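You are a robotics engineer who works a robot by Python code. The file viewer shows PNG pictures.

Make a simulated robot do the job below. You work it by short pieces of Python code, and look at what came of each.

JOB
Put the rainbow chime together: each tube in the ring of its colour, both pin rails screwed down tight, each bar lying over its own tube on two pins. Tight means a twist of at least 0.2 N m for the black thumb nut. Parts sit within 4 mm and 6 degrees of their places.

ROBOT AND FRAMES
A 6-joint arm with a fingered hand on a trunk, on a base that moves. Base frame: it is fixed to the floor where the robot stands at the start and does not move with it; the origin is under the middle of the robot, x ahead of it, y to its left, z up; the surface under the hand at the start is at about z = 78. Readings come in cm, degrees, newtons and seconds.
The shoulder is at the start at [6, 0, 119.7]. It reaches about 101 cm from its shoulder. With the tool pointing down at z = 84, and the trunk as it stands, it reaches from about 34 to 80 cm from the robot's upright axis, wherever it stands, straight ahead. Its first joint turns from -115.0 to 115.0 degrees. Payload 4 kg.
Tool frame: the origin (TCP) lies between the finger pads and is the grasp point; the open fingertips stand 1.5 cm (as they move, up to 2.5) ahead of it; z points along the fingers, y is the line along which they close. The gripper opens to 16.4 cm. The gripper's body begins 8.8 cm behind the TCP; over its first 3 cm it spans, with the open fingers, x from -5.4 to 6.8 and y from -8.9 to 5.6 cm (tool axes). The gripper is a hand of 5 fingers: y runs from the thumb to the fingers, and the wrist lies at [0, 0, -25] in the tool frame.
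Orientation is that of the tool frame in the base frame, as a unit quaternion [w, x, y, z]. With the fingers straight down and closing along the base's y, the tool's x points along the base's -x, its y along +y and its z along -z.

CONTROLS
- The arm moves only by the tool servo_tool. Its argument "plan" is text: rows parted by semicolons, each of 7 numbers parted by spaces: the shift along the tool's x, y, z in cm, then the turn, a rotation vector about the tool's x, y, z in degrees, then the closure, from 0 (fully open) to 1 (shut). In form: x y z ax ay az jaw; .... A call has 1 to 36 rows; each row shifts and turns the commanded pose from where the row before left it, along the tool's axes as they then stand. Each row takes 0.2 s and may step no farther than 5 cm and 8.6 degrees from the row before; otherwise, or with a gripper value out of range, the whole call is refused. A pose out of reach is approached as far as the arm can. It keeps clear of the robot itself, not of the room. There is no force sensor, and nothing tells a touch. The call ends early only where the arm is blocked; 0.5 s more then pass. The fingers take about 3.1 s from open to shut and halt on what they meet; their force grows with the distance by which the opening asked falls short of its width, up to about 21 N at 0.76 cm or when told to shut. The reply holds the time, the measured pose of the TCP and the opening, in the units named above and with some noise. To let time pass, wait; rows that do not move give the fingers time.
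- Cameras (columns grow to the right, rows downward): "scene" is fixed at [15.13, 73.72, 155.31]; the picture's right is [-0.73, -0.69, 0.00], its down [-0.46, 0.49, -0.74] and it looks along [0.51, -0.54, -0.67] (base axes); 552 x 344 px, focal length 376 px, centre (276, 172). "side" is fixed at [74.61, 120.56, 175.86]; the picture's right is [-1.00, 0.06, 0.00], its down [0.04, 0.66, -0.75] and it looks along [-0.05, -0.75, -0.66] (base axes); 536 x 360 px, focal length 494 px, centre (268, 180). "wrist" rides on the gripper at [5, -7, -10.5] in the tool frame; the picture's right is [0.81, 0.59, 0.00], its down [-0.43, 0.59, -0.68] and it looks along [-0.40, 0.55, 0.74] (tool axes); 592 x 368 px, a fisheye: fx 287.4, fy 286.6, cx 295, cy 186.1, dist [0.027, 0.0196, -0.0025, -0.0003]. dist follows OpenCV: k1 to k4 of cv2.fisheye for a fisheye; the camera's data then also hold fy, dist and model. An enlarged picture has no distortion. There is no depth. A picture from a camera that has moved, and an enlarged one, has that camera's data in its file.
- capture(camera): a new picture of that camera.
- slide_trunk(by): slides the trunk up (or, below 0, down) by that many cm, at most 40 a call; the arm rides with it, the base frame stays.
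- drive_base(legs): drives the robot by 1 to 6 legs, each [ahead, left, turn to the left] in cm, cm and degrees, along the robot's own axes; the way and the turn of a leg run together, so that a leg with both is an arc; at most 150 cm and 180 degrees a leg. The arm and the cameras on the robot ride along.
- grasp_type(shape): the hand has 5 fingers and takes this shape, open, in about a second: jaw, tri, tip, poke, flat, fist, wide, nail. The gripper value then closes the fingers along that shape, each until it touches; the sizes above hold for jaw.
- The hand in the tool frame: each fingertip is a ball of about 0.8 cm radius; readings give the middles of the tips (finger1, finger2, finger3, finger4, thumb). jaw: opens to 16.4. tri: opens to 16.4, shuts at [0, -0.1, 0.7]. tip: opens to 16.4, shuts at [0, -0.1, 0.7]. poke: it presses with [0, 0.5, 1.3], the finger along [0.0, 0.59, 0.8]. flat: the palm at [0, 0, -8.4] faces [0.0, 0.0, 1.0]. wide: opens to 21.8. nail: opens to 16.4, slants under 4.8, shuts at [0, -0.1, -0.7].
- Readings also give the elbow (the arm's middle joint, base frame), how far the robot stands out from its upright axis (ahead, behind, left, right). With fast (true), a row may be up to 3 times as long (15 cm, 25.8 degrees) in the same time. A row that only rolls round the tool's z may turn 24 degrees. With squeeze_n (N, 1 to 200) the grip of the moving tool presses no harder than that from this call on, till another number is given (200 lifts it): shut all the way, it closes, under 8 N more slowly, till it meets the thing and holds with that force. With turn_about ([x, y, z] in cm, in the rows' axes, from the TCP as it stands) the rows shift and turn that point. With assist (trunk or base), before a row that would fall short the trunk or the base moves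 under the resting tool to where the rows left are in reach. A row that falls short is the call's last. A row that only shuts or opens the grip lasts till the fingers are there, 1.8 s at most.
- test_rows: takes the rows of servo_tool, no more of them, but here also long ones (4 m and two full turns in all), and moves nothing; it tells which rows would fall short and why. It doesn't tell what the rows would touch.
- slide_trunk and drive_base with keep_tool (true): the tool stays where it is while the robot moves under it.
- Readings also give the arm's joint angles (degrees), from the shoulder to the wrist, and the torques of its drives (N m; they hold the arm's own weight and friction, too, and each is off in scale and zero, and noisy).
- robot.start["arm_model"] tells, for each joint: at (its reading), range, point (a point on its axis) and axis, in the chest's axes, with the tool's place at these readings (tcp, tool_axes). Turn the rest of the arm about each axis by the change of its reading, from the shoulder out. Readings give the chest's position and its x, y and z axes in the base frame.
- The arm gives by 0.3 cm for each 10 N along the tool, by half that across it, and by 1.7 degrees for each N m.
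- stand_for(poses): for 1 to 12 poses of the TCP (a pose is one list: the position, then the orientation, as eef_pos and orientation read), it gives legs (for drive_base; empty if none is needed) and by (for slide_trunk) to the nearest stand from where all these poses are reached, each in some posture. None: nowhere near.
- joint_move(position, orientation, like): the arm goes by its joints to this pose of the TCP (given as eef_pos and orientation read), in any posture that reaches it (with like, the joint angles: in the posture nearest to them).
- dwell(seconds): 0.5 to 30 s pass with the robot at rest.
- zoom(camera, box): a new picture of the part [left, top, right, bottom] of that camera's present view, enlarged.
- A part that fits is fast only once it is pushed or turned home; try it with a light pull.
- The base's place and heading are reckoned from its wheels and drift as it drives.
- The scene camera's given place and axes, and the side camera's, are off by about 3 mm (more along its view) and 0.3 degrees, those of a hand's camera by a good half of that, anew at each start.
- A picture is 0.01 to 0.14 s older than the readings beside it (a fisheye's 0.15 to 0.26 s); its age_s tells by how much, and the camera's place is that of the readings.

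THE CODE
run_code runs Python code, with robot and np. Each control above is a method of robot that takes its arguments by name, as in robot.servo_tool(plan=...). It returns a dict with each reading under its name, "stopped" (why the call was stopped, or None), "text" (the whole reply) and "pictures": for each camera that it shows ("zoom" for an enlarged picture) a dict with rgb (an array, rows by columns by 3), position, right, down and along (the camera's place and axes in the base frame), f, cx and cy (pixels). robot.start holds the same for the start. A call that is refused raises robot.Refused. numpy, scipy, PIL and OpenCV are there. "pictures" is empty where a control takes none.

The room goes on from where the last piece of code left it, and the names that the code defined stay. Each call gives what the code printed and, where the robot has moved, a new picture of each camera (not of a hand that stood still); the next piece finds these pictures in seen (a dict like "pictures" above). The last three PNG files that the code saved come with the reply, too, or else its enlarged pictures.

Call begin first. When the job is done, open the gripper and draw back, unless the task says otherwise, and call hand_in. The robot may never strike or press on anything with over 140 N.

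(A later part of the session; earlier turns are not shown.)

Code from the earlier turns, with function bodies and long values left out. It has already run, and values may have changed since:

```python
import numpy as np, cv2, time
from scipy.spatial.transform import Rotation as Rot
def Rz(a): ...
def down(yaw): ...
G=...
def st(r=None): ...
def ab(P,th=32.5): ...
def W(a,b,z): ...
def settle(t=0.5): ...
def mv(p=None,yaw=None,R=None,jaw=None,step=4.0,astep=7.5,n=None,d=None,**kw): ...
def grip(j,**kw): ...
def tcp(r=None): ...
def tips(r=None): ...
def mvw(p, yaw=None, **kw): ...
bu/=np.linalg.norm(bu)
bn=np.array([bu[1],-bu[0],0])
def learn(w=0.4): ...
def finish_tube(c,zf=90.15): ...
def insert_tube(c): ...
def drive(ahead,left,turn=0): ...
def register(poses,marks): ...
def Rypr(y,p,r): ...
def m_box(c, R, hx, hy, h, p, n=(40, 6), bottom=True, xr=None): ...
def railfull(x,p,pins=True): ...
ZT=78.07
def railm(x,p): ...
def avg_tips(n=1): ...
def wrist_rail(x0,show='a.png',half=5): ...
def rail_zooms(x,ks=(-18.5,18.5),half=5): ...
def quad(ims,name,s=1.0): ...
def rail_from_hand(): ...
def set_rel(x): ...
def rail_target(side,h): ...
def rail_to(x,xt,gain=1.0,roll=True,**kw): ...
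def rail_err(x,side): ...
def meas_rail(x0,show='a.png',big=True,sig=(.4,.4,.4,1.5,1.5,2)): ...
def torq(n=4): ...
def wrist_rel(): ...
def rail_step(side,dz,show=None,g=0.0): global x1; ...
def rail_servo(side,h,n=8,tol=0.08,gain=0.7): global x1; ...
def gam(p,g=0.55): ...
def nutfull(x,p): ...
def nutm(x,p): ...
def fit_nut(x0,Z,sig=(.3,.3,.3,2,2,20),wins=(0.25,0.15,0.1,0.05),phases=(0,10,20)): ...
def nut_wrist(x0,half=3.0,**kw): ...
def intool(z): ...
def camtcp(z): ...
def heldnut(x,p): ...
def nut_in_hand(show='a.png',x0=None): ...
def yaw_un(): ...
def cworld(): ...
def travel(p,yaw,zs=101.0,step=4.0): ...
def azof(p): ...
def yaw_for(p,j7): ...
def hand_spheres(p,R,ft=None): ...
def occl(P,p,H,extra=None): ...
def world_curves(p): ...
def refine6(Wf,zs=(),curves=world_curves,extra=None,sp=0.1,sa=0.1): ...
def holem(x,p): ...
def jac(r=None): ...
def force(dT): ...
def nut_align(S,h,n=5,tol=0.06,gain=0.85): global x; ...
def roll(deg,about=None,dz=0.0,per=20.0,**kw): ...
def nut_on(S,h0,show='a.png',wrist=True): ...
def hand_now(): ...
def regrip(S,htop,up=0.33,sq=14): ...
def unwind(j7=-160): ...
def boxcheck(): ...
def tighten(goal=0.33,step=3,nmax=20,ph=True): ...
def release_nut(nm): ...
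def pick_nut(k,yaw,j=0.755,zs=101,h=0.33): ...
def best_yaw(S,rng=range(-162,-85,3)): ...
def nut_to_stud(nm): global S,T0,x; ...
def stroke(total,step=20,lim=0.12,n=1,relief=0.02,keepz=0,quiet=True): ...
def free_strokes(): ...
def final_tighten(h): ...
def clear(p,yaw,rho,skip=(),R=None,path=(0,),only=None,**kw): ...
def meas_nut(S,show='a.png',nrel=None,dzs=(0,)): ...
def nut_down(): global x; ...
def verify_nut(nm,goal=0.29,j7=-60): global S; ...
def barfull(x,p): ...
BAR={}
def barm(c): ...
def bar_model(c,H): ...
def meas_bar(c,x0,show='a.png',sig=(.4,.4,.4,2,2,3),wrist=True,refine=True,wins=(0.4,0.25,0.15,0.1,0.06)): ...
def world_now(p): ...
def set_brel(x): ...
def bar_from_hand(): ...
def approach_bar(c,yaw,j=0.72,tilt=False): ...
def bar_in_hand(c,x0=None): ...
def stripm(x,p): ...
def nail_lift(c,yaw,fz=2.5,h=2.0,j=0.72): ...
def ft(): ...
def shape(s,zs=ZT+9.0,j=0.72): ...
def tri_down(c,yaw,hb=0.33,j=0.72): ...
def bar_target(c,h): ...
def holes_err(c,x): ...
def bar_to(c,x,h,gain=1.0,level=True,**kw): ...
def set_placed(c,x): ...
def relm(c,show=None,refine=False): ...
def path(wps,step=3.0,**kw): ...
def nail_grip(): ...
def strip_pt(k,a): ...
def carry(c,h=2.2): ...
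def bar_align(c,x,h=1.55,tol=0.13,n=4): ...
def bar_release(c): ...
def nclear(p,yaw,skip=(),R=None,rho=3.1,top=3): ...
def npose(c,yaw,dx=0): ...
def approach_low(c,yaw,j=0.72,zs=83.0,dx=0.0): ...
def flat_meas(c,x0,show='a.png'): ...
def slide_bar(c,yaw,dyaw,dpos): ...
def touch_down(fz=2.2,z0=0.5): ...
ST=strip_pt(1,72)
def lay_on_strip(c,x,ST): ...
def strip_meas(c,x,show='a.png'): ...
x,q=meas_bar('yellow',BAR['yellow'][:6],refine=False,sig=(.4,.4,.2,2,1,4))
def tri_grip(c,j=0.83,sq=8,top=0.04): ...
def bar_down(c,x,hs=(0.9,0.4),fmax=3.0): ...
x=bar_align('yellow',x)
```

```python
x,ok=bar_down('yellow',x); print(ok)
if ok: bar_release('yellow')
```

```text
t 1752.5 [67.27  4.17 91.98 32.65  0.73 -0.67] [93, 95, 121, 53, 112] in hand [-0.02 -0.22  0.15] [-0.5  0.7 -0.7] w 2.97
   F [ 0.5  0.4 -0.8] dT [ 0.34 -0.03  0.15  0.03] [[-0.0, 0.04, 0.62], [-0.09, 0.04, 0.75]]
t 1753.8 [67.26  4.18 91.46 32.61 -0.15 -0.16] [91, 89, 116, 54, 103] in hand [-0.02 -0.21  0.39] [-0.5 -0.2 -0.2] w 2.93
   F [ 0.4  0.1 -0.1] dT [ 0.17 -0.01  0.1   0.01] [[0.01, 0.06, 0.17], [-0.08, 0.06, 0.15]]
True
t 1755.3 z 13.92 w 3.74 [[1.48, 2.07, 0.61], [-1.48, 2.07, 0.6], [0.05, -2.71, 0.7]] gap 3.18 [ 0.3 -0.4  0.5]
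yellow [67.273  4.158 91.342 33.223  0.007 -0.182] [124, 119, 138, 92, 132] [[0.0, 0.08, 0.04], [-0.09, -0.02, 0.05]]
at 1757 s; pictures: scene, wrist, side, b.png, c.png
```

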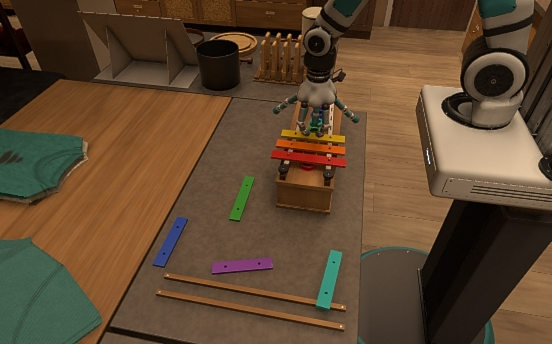

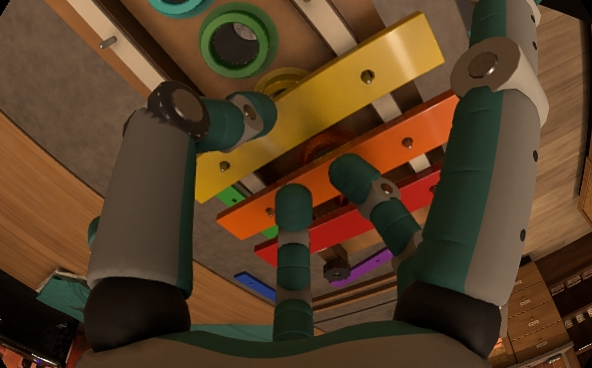

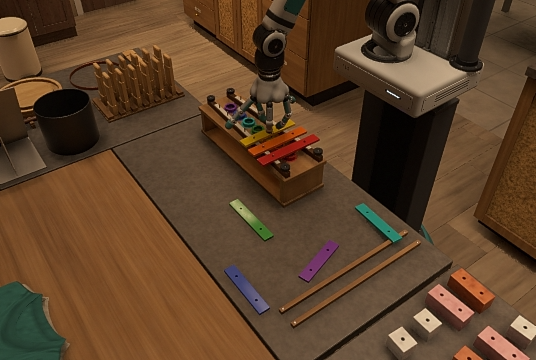

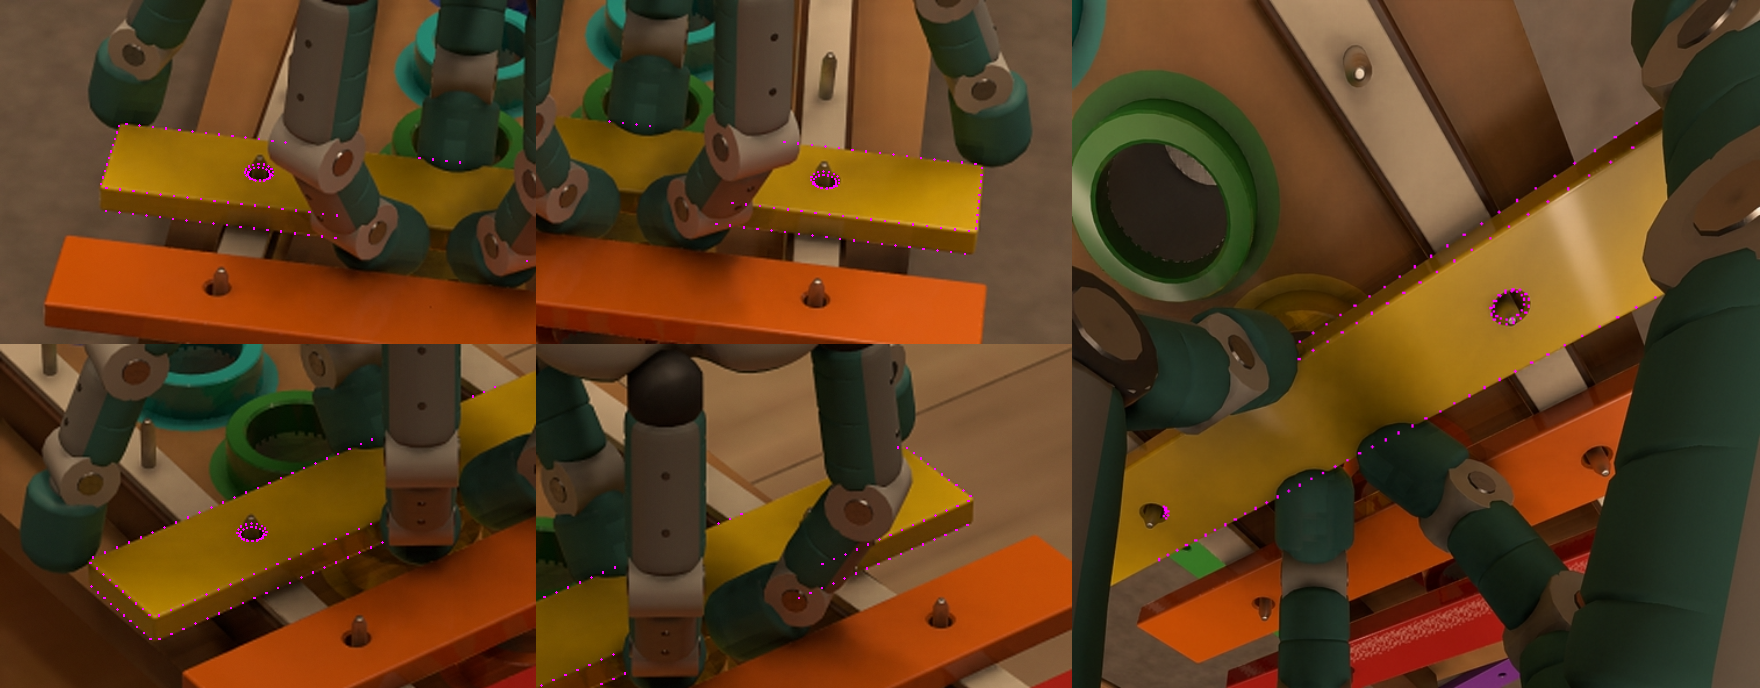

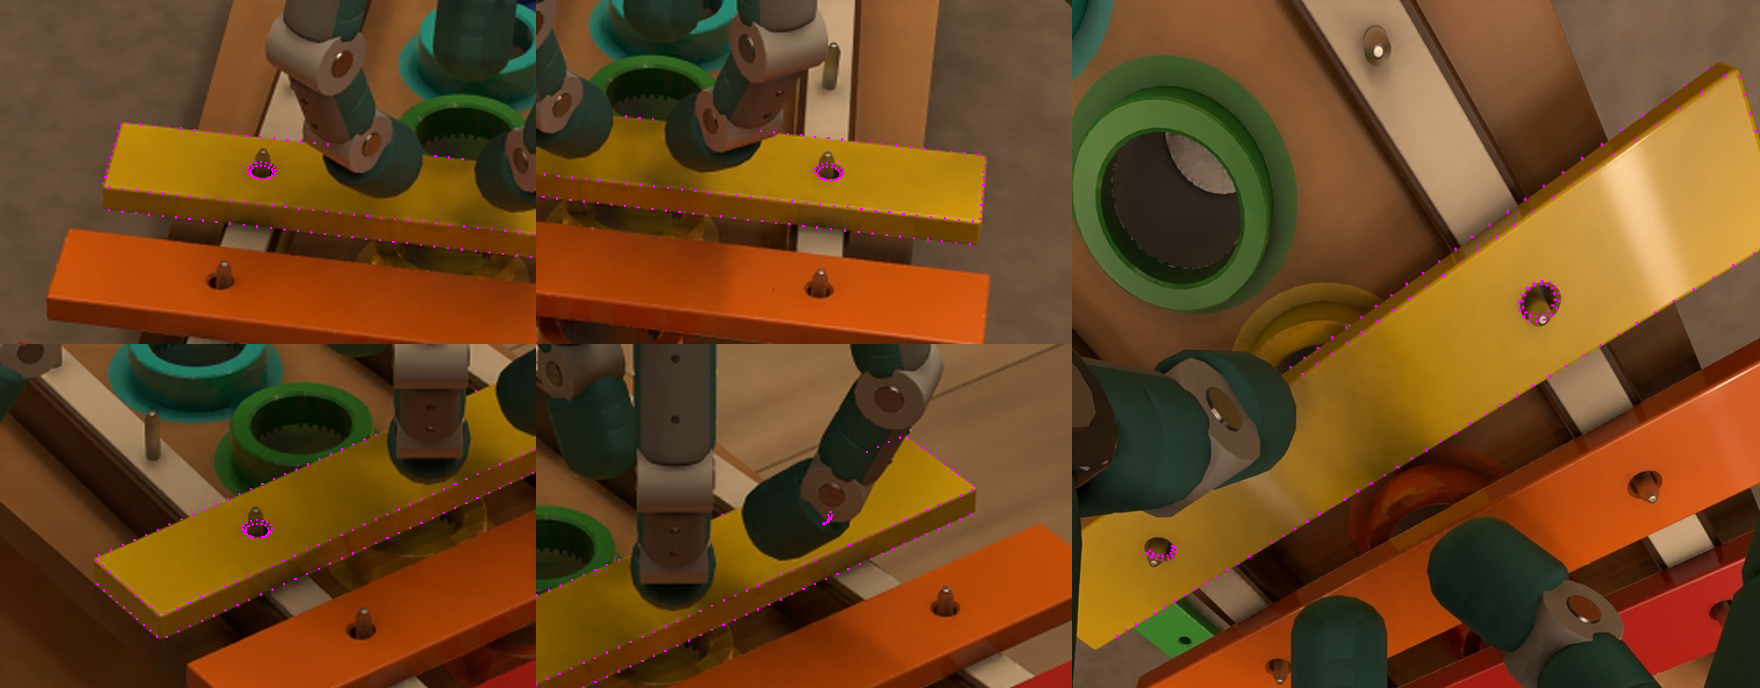

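```python
def pathclear(wps,skip,n=6):
    out=[]
    for A,Bq in zip(wps[:-1],wps[1:]):
        for t in np.linspace(0,1,n): out+=nclear(np.array(A[0])*(1-t)+np.array(Bq[0])*t,A[1]*(1-t)+Bq[1]*t,skip=skip,top=1)
    return sorted(out)[:3]
c='green'; yw=BAR[c][3]-180; P=npose(c,yw); ST=strip_pt(1,72); E=ST+0.3*down(32.42)[:,1]
mid=[(W(78,-6,ZT+2.7),-48),(W(76,4,ZT+2.7),-5),([*E[:2],ZT+2.7],32.42,2.5)]
r1=pathclear([(P+[0,0,23],yw),(P,yw)],('bar_'+c,),n=20); r2=pathclear([(P+[0,0,2.7],yw)]+mid,('bar_'+c,)); print(r1,r2)
assert r1[0][0]>1.0 and r2[0][0]>1.0
travel(W(78,-14,101),yw)
shape('nail')
approach_low(c,yw,zs=101)
touch_down(); nail_grip()
c0=cworld()
path([([*c0[:2],ZT+2.7],yw,0.8)]+mid); ft()
assert G.last['gripper_width']>2.8
G.b_c=np.array([0,-0.3,-0.72]); G.b_R=down(0).T
mvw([*E[:2],79.19+0.7],step=0.5); ft()
x=relm(c,'a.png'); print(ab(x[:3]),ab(ST)); st()
```

```text
[(2.24, 'cam', 'box'), (2.48, 'cam', 'box'), (2.68, 'th', 'box')] [(1.43, 'f2', 'strip1'), (1.47, 'f3', 'strip1'), (1.5, 'f2', 'strip1')]
nail 4.74 [[10.75, -3.48, -0.8], [1.82, 2.51, -0.7], [-1.74, 2.51, -0.77], [-10.88, -3.49, -0.68], [-0.05, -3.09, -0.71]]
seen-expected [ 0.016  0.143  0.004 -0.126  0.007  0.002] [(141, 304)]
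  z 0.55 [ 0.   0.  -0.2]
  z 0.52 [-0.  0.  0.]
  z 0.52 [ 0.1 -0.1  0.1]
  z 0.23 [ 0.1 -0.   0. ]
  z 0.22 [ 0.1  0.  -0.3]
  z -0.01 [ 0.1  0.  -0.1]
  z -0.01 [0.  0.5 1.6]
  z -0.02 [-0.2  0.1  3.5]
t 1789.0 z 0.10 w 3.14 [[1.28, 1.84, -0.83], [-1.15, 1.81, -0.77], [0.01, -2.39, -0.77]] gap 2.61 [-0.3 -0.3  4.7]
t 1793.3 z 2.70 w 3.03 [[1.37, 1.67, -0.72], [-1.27, 1.82, -0.76], [0.06, -2.44, -0.65]] gap 2.59 [-0.5 -0.1 -4.8]
t 1794.2 z 1.81 w 3.03 [[1.37, 1.67, -0.72], [-1.27, 1.82, -0.76], [0.06, -2.44, -0.65]] gap 2.59 [-0.4  0.  -4.8]
t 1794.2 [54.63 48.26 80.62 32.87  0.67 -1.86] [29, 107, 113, 14, 133] in hand [-0.12 -0.36 -0.73] [ 0.   0.9 -1.7] w 3.03
[72.   11.35] [72.    11.406]
t 1794.2 pos [54.38 48.43 79.84] yaw 32.52 tilt 0.26 w 3.03 J [-35.4, 59.9, 0.0, 81.0, -0.4, 38.9, -53.4] T [-0.2, -25.98, -0.11, -6.77, -0.16, 0.08, 0.08]
at 1794 s; pictures: scene, wrist, side, a.png
```

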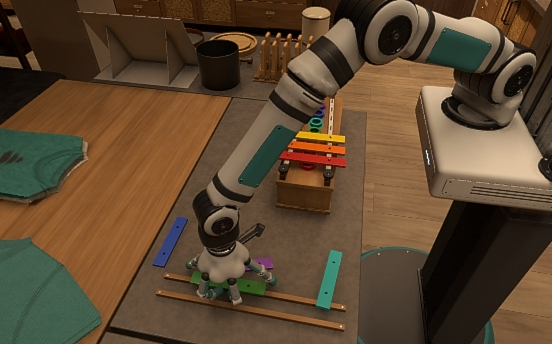

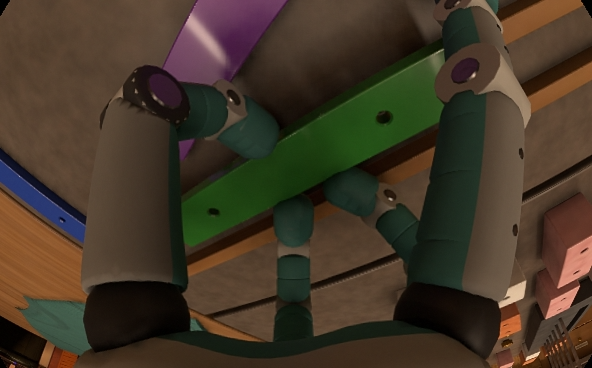

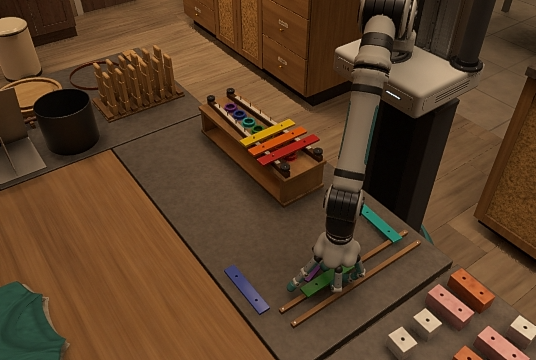

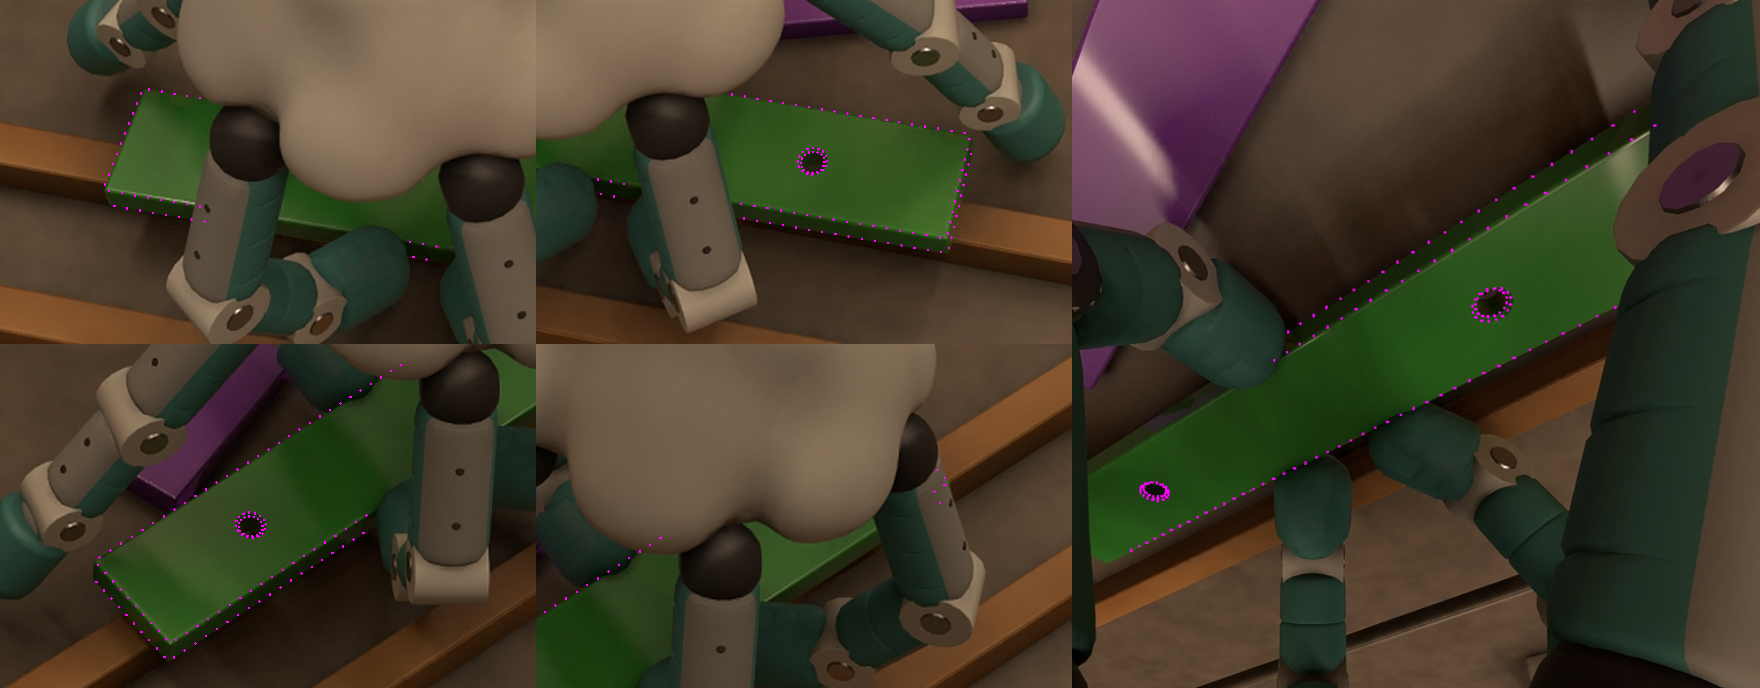

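```python
def strip_to_hover(c,x):
    x=lay_on_strip(c,x,ST)
    shape('tri')
    tri_down(c,x[3],hb=0.1)
    x,q=meas_bar(c,BAR[c][:6],refine=False,sig=(.4,.4,.2,2,1,4),show=None); print(x,q); set_brel(x); print(G.b_c)
    x=tri_grip(c)
    carry(c)
    x=relm(c,None,refine=True); print(holes_err(c,x).tolist())
    return bar_align(c,x)
x=strip_to_hover('green',x)
```

```text
t 1794.8 z 1.34 w 3.04 [[1.39, 1.83, -0.68], [-1.34, 1.78, -0.68], [0.06, -2.44, -0.65]] gap 2.65 [-0.6  0.1 -2.5]
t 1794.8 [54.58 48.28 80.16 32.44  0.98 -2.73] [36, 109, 114, 12, 131] in hand [-0.11 -0.41 -0.8 ] [-0.4  1.2 -2.6] w 3.04
t 1796.3 z 1.12 w 4.66 [[1.82, 2.5, -0.69], [-1.87, 2.52, -0.72], [0.05, -3.01, -0.79]] gap 3.92 [-0.1  0.  -3.8]
[54.625 48.241 80.024 32.681 -0.019  0.614] [42, 117, 130, 34] [-0.01 -0.07]
tri 4.64 [[11.03, -3.6, -0.8], [1.8, 2.52, 0.59], [-1.77, 2.52, 0.74], [-11.36, -3.71, -1.04], [-0.04, -3.21, 0.63]]
seen-expected [-0.049  0.131  0.036  0.1   -0.006 -0.003] [(148, 304)]
t 1810.9 z 1.98 w 4.64 [[1.8, 2.52, 0.59], [-1.77, 2.52, 0.74], [-0.04, -3.21, 0.63]] gap 4.13 [-0.  -0.  -0.3]
tips z over bar bottom [0.225 0.096 0.206] y [ 2.831  2.84  -2.894]
[54.62  48.247 80.04  32.661  0.037  0.216] [45, 113, 126, 43, 183]
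[-0.147 -0.264 -0.051]
t 1813.9 z 1.95 w 3.36 [[1.33, 1.98, 0.54], [-1.36, 1.87, 0.52], [-0.02, -2.31, 0.6]] gap 2.64 [-0.  -0.1 -1. ]
t 1814.8 z 2.58 w 3.33 [[1.53, 1.89, 0.58], [-1.28, 1.73, 0.63], [-0.02, -2.31, 0.6]] gap 2.52 [-0.3  0.1 -0.6]
t 1814.8 [54.47 48.41 80.83 32.18 -0.12  0.51] [37, 100, 117, 27, 111] in hand [-0.08 -0.28 -0.22] [-0.6  0.2  0.7] w 3.33
t 1815.8 z 2.56 w 3.33 [[1.53, 1.89, 0.58], [-1.28, 1.73, 0.63], [-0.02, -2.31, 0.6]] gap 2.52 [ 0.  -0.2 -0.9]
t 1815.8 [54.5  48.38 80.81 32.14 -0.07  0.63] [39, 100, 120, 24, 102] in hand [-0.08 -0.29 -0.23] [-0.6  0.2  0.8] w 3.33
Traceback (most recent call last):
  File "code134", line 10, in <module>
    x=strip_to_hover('green',x)
  File "code134", line 6, in strip_to_hover
    x=tri_grip(c)
  File "code131", line 9, in tri_grip
    assert 2.85<G.last['gripper_width']<3.45 and -0.2<G.b_c[2]<0.25 and abs(Rot.from_matrix(down(0)@G.b_R).as_euler('ZYX',degrees=True)[2])<5
           ^^^^^^^^^^^^^^^^^^^^^^^^^^^^^^^^^^^^^^^^^^^^^^^^^^^^^^^^^^^^^^^^^^^^^^^^^^^^^^^^^^^^^^^^^^^^^^^^^^^^^^^^^^^^^^^^^^^^^^^^^^^^^^^^^^
AssertionError
at 1816 s; pictures: scene, wrist, side, a.png
```

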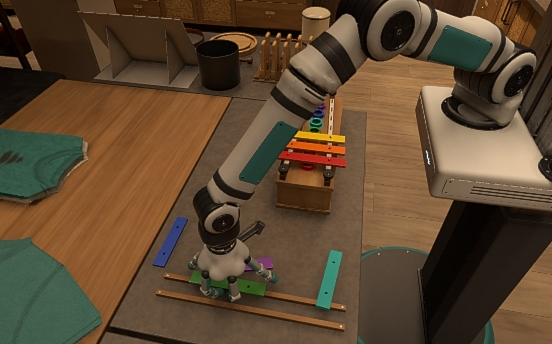

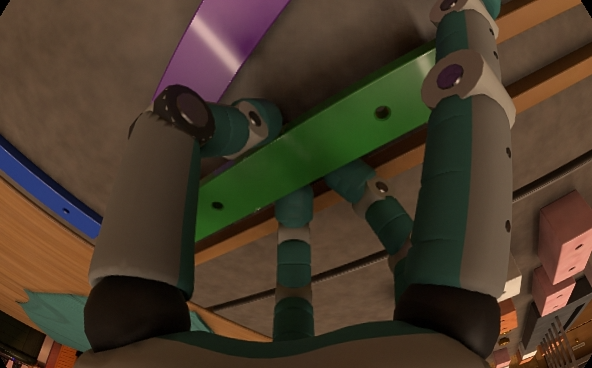

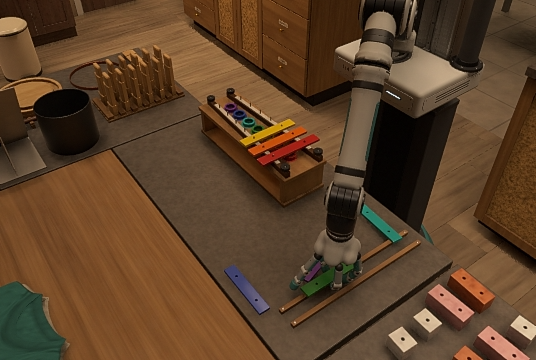

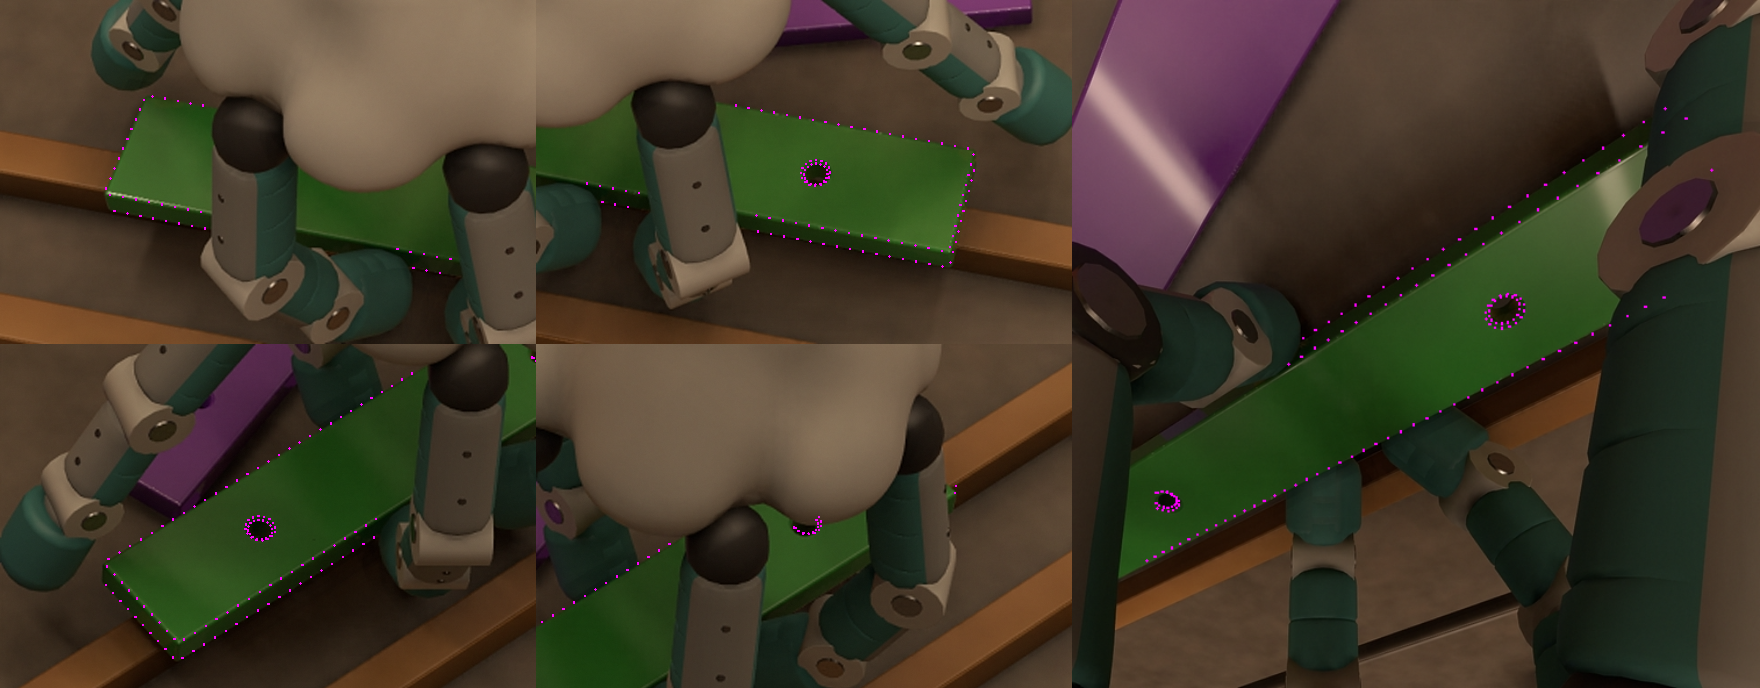

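```python
settle(3); x=relm('green'); assert -0.32<G.b_c[2]<0.2 and abs(x[5])<4
carry('green')
x=relm('green',None,refine=True); print(holes_err('green',x).tolist())
x=bar_align('green',x)
```

```text
t 1818.8 [54.54 48.38 80.83 31.58  0.44  0.97] [38, 102, 115, 23, 101] in hand [-0.1  -0.33 -0.23] [-1.2  0.7  1.1] w 3.32
w 3.31
t 1827.9 [70.08  0.01 93.25 31.51  1.15 -0.23] [86, 98, 111, 50, 124] in hand [-0.11 -0.19 -0.08] [-1.3  0.9 -0.2] w 3.31
[[0.08, -0.05, 1.86], [0.0, 0.13, 2.05]]
t 1828.9 [69.96 -0.07 92.83 32.54 -1.01  0.71] [90, 92, 115, 48, 136] in hand [-0.08 -0.21 -0.12] [-1.3 -0.8  0.7] w 3.37
[[-0.03, 0.04, 1.62], [-0.12, 0.05, 1.45]]
t 1829.8 [70.03 -0.13 92.81 32.95 -0.98  0.7 ] [89, 92, 111, 49, 133] in hand [-0.09 -0.2  -0.11] [-1.3 -0.8  0.6] w 3.37
[[-0.0, -0.01, 1.6], [-0.09, -0.07, 1.43]]
at 1830 s; pictures: scene, wrist, side, a.png
```

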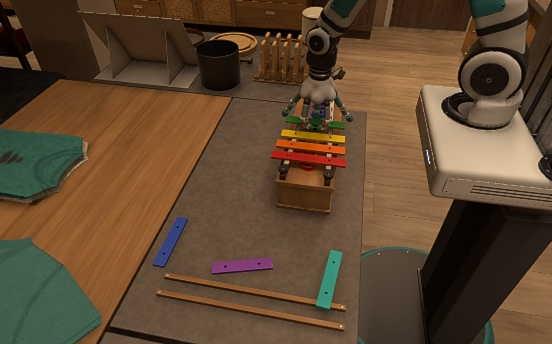

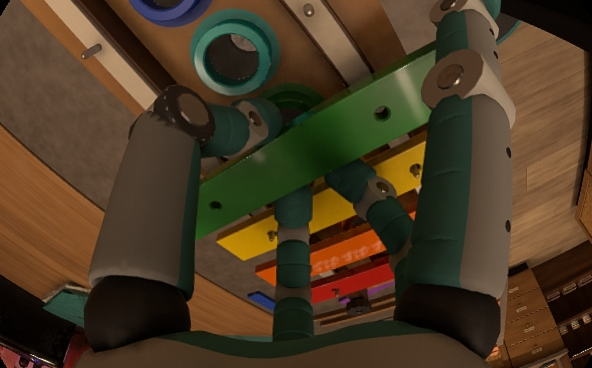

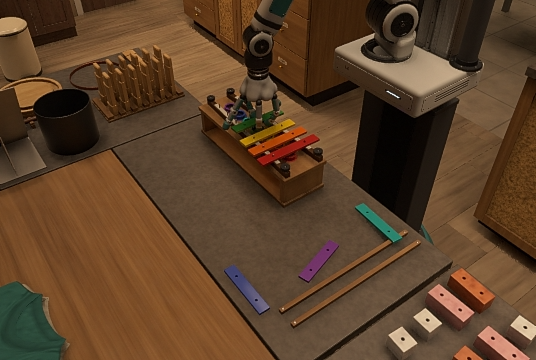

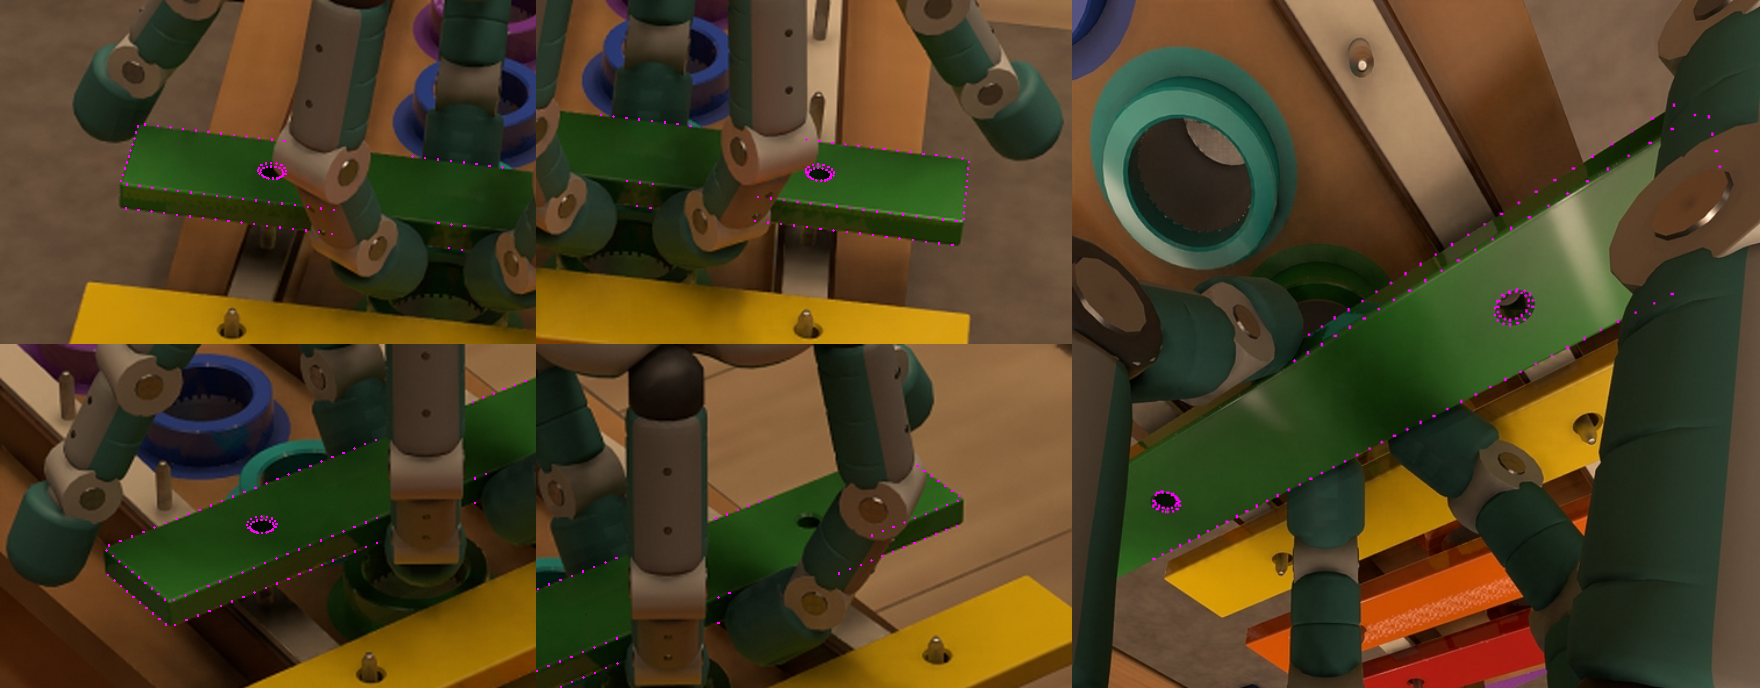

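```python
x,ok=bar_down('green',x); print(ok)
if ok: bar_release('green')
```

```text
t 1831.2 [70.01 -0.06 92.19 33.1   0.2  -0.61] [88, 94, 108, 45, 110] in hand [-0.1  -0.17 -0.04] [-1.3  0.4 -0.6] w 3.24
   F [ 0.2 -0.1 -0.4] dT [ 0.34  0.03 -0.01  0.  ] [[-0.0, 0.05, 0.88], [-0.09, -0.02, 0.91]]
t 1832.6 [69.99  0.04 91.38 32.93  0.23 -0.51] [90, 85, 110, 48, 101] in hand [-0.08 -0.12  0.28] [-1.4  0.4 -0.5] w 2.9
   F [ 0.3  0.1 -0.8] dT [0.37 0.02 0.05 0.02] [[0.03, 0.13, 0.07], [-0.05, 0.08, 0.1]]
True
t 1834.1 z 13.75 w 3.71 [[1.53, 2.08, 0.68], [-1.49, 1.96, 0.66], [-0.01, -2.56, 0.69]] gap 2.98 [ 0.7 -1.   0.4]
green [70.001  0.004 91.341 33.294 -0.009 -0.3  ] [121, 116, 133, 98, 132] [[0.03, 0.13, 0.04], [-0.06, 0.02, 0.04]]
at 1836 s; pictures: scene, wrist, side, b.png, c.png
```

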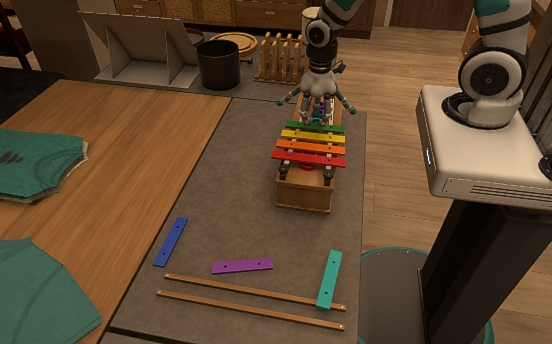

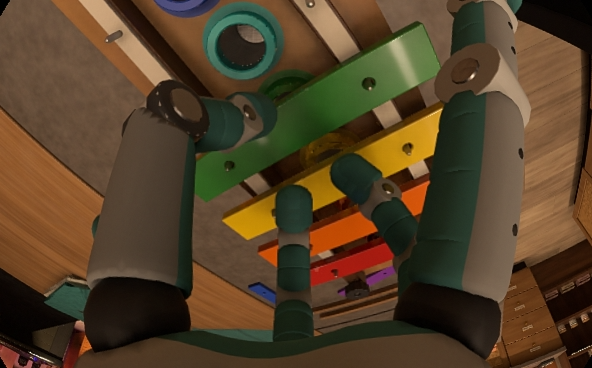

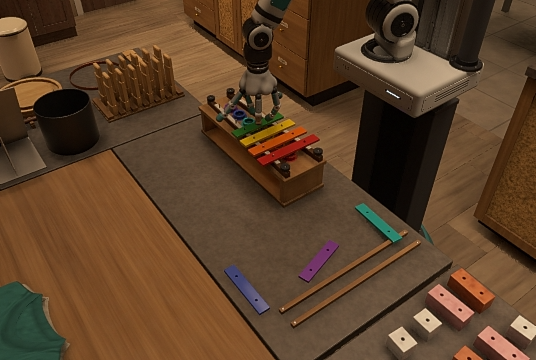

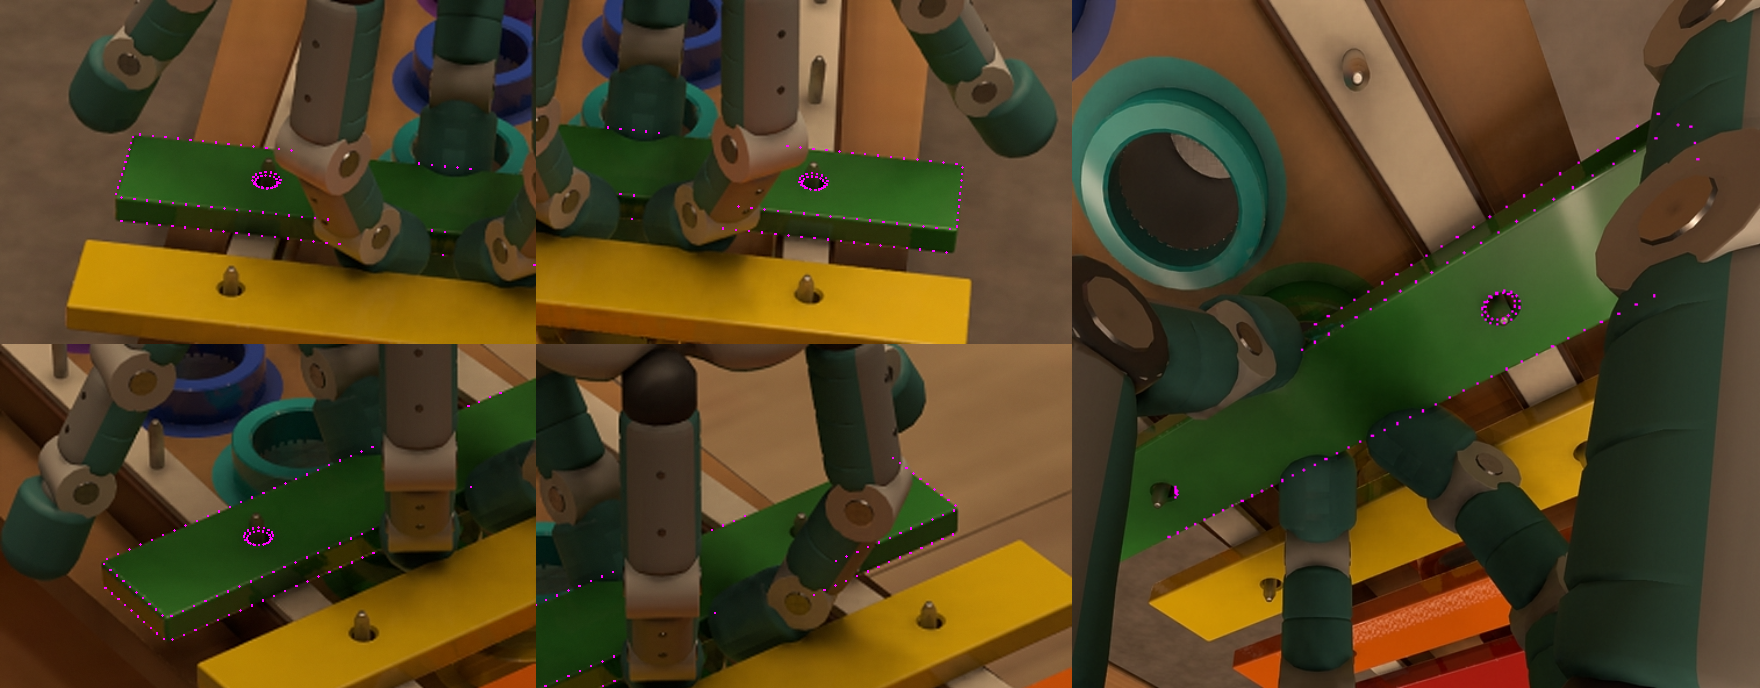

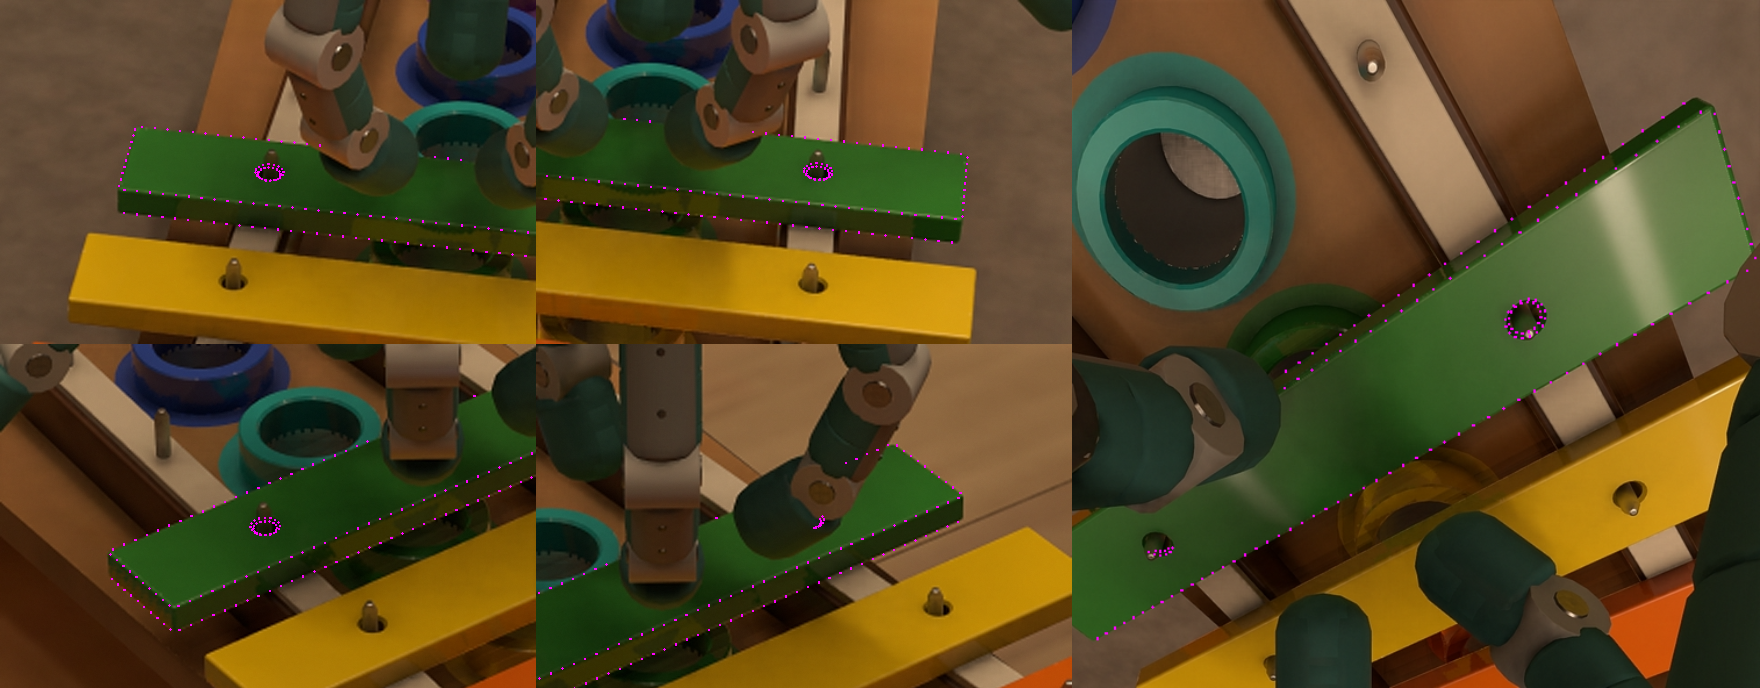

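```python
def bar_release(c):
    grip(0.76); settle(); ft(); mv(d=(0,0,3.0),step=1.0); settle()
    P,yw=bar_target(c,0); x,q=meas_bar(c,np.array([*P,yw,0,0]),refine=True,show='c.png'); e=holes_err(c,x); print(c,x,q,e.tolist())
    assert abs(e).max()<0.22
    set_placed(c,x)
c='teal'; x=BAR[c][:6].copy()
travel(W(60,-5,101),80); grip(0.72); settle()
x,q=meas_bar(c,x,refine=False,wrist=False,sig=(.3,.3,.05,1,.3,.5),show=None); print(x,q); BAR[c][:6]=x
Rb=Rypr(x[3],x[4],0); Rh=Rb@down(0)
Pg=x[:3]-Rh@np.array([0,-0.27,0.17])
travel(Pg+[0,0,4.0],x[3]); mv(R=G.TR.T@Rh); settle(); learn(0.6); st()
mvw(Pg+[0,0,2.5],step=0.8); settle(); learn(0.5)
x,q=meas_bar(c,BAR[c][:6],refine=False,sig=(.4,.4,.1,2,1,2)); print(x,q); set_brel(x); print(G.b_c,Rot.from_matrix(down(0)@G.b_R).as_euler('ZYX',degrees=True))
```

```text
[ 39.253  30.636  79.523 115.886  -4.741   0.412] [138, 121, 158, 138]
t 1845.3 pos [38.89 30.11 83.52] yaw 115.93 tilt 4.64 w 4.64 J [-44.9, 34.6, 0.0, 130.2, 14.2, 11.8, -141.5] T [-0.36, -16.42, -0.15, -3.7, -0.11, 0.05, 0.1] 
[ 39.27   30.598  79.497 115.849  -4.642  -0.49 ] [132, 68, 99, 62, 168]
[ 0.11  -0.288  2.597] [-0.267 -0.122 -0.489]
at 1847 s; pictures: scene, wrist, side, a.png
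```

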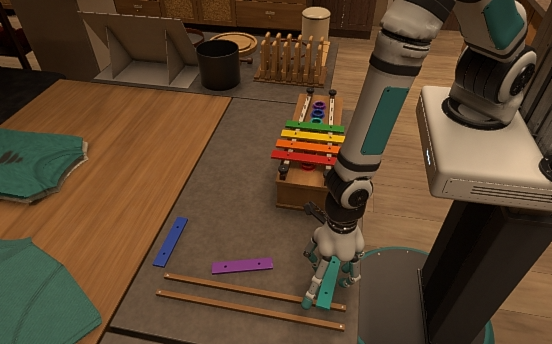

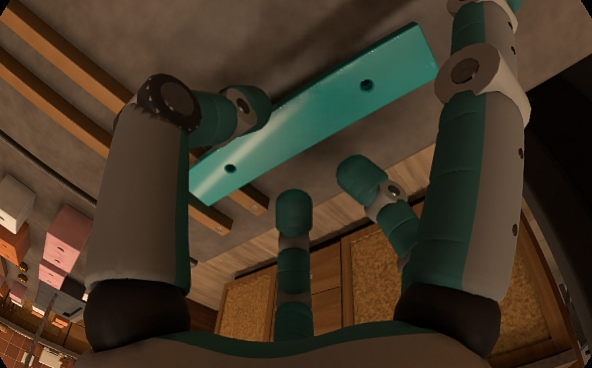

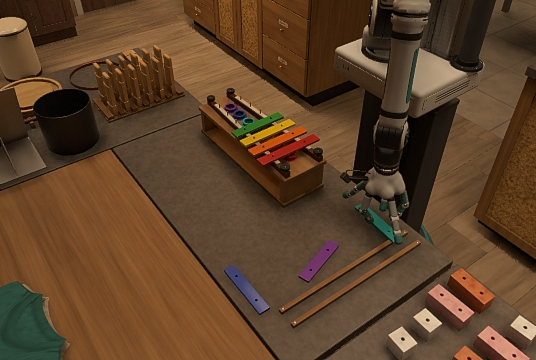

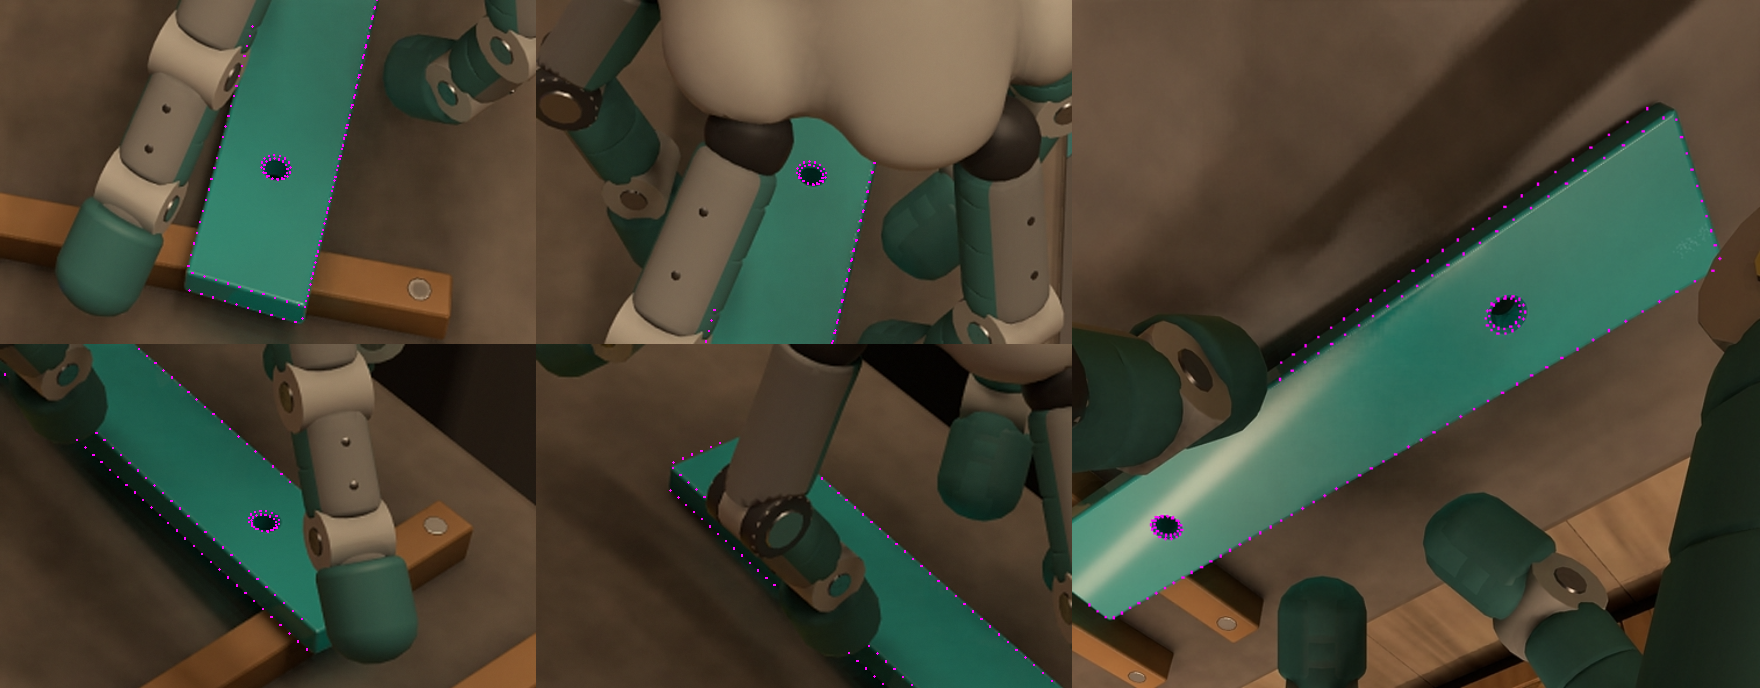

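```python
p,R=tcp(); mv(d=R@(G.b_c-np.array([0,-0.27,0.7])),step=0.6); G.T0=torq(3)
for i in range(6):
    x,q=meas_bar(c,BAR[c][:6],refine=False,sig=(.4,.4,.1,2,1,2),show=None); set_brel(x); F=force(np.array(G.last['joint torques'])-G.T0)
    print(G.b_c.round(2),F.round(1),(tips()[:,2]-ZT-0.8).round(2))
    if G.b_c[2]<0.17 or F[2]>1.5: break
    mv(d=(0,0,-min(0.3,G.b_c[2]-0.1))); settle(1.0)
grip(0.83,squeeze_n=8); settle(0.6); ft()
mv(d=(0,0,1.0),step=0.35); ft(); relm(c); settle(1.5); ft(); x=relm(c,'a.png'); print(G.last['fingertips'])
```

```text
[ 0.09 -0.26  0.84] [-0.1 -0.   0.3] [1.3  0.92 1.18 3.56 1.04]
[ 0.04 -0.27  0.61] [-0.2  0.1 -0.2] [0.92 0.54 0.8  3.18 0.66]
[-0.01 -0.27  0.3 ] [-0.3  0.2 -0.3] [0.51 0.13 0.39 2.77 0.25]
[-0.07 -0.29  0.12] [-1.  -0.7  3.7] [0.54 0.09 0.41 2.75 0.26]
t 1855.7 z 1.63 w 3.48 [[1.17, 1.83, 0.49], [-1.34, 1.87, 0.52], [-0.03, -2.33, 0.58]] gap 2.58 [ 1.1 -1.2  3.5]
t 1856.7 z 2.46 w 3.42 [[1.39, 1.81, 0.61], [-1.34, 1.87, 0.52], [-0.03, -2.33, 0.58]] gap 2.57 [ 0.6 -0.2 -1.3]
t 1856.7 [ 39.13  30.69  80.34 115.55  -6.08   1.42] [96, 5, 63, 22, 81] in hand [-0.12 -0.2   0.15] [-0.6 -1.4  1.5] w 3.42
t 1858.2 z 2.45 w 3.43 [[1.39, 1.81, 0.61], [-1.34, 1.87, 0.52], [-0.03, -2.33, 0.58]] gap 2.57 [ 0.  -0.  -0.7]
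t 1858.2 [ 39.15  30.74  80.42 115.94  -5.52   1.29] [101, 3, 66, 26, 97] in hand [-0.15 -0.24  0.06] [-0.2 -0.9  1.4] w 3.43
[[8.92, -2.94, 0.51], [1.39, 1.81, 0.61], [-1.34, 1.87, 0.52], [-8.84, -2.88, 0.48], [-0.03, -2.33, 0.58]]
at 1858 s; pictures: scene, wrist, side, a.png
```

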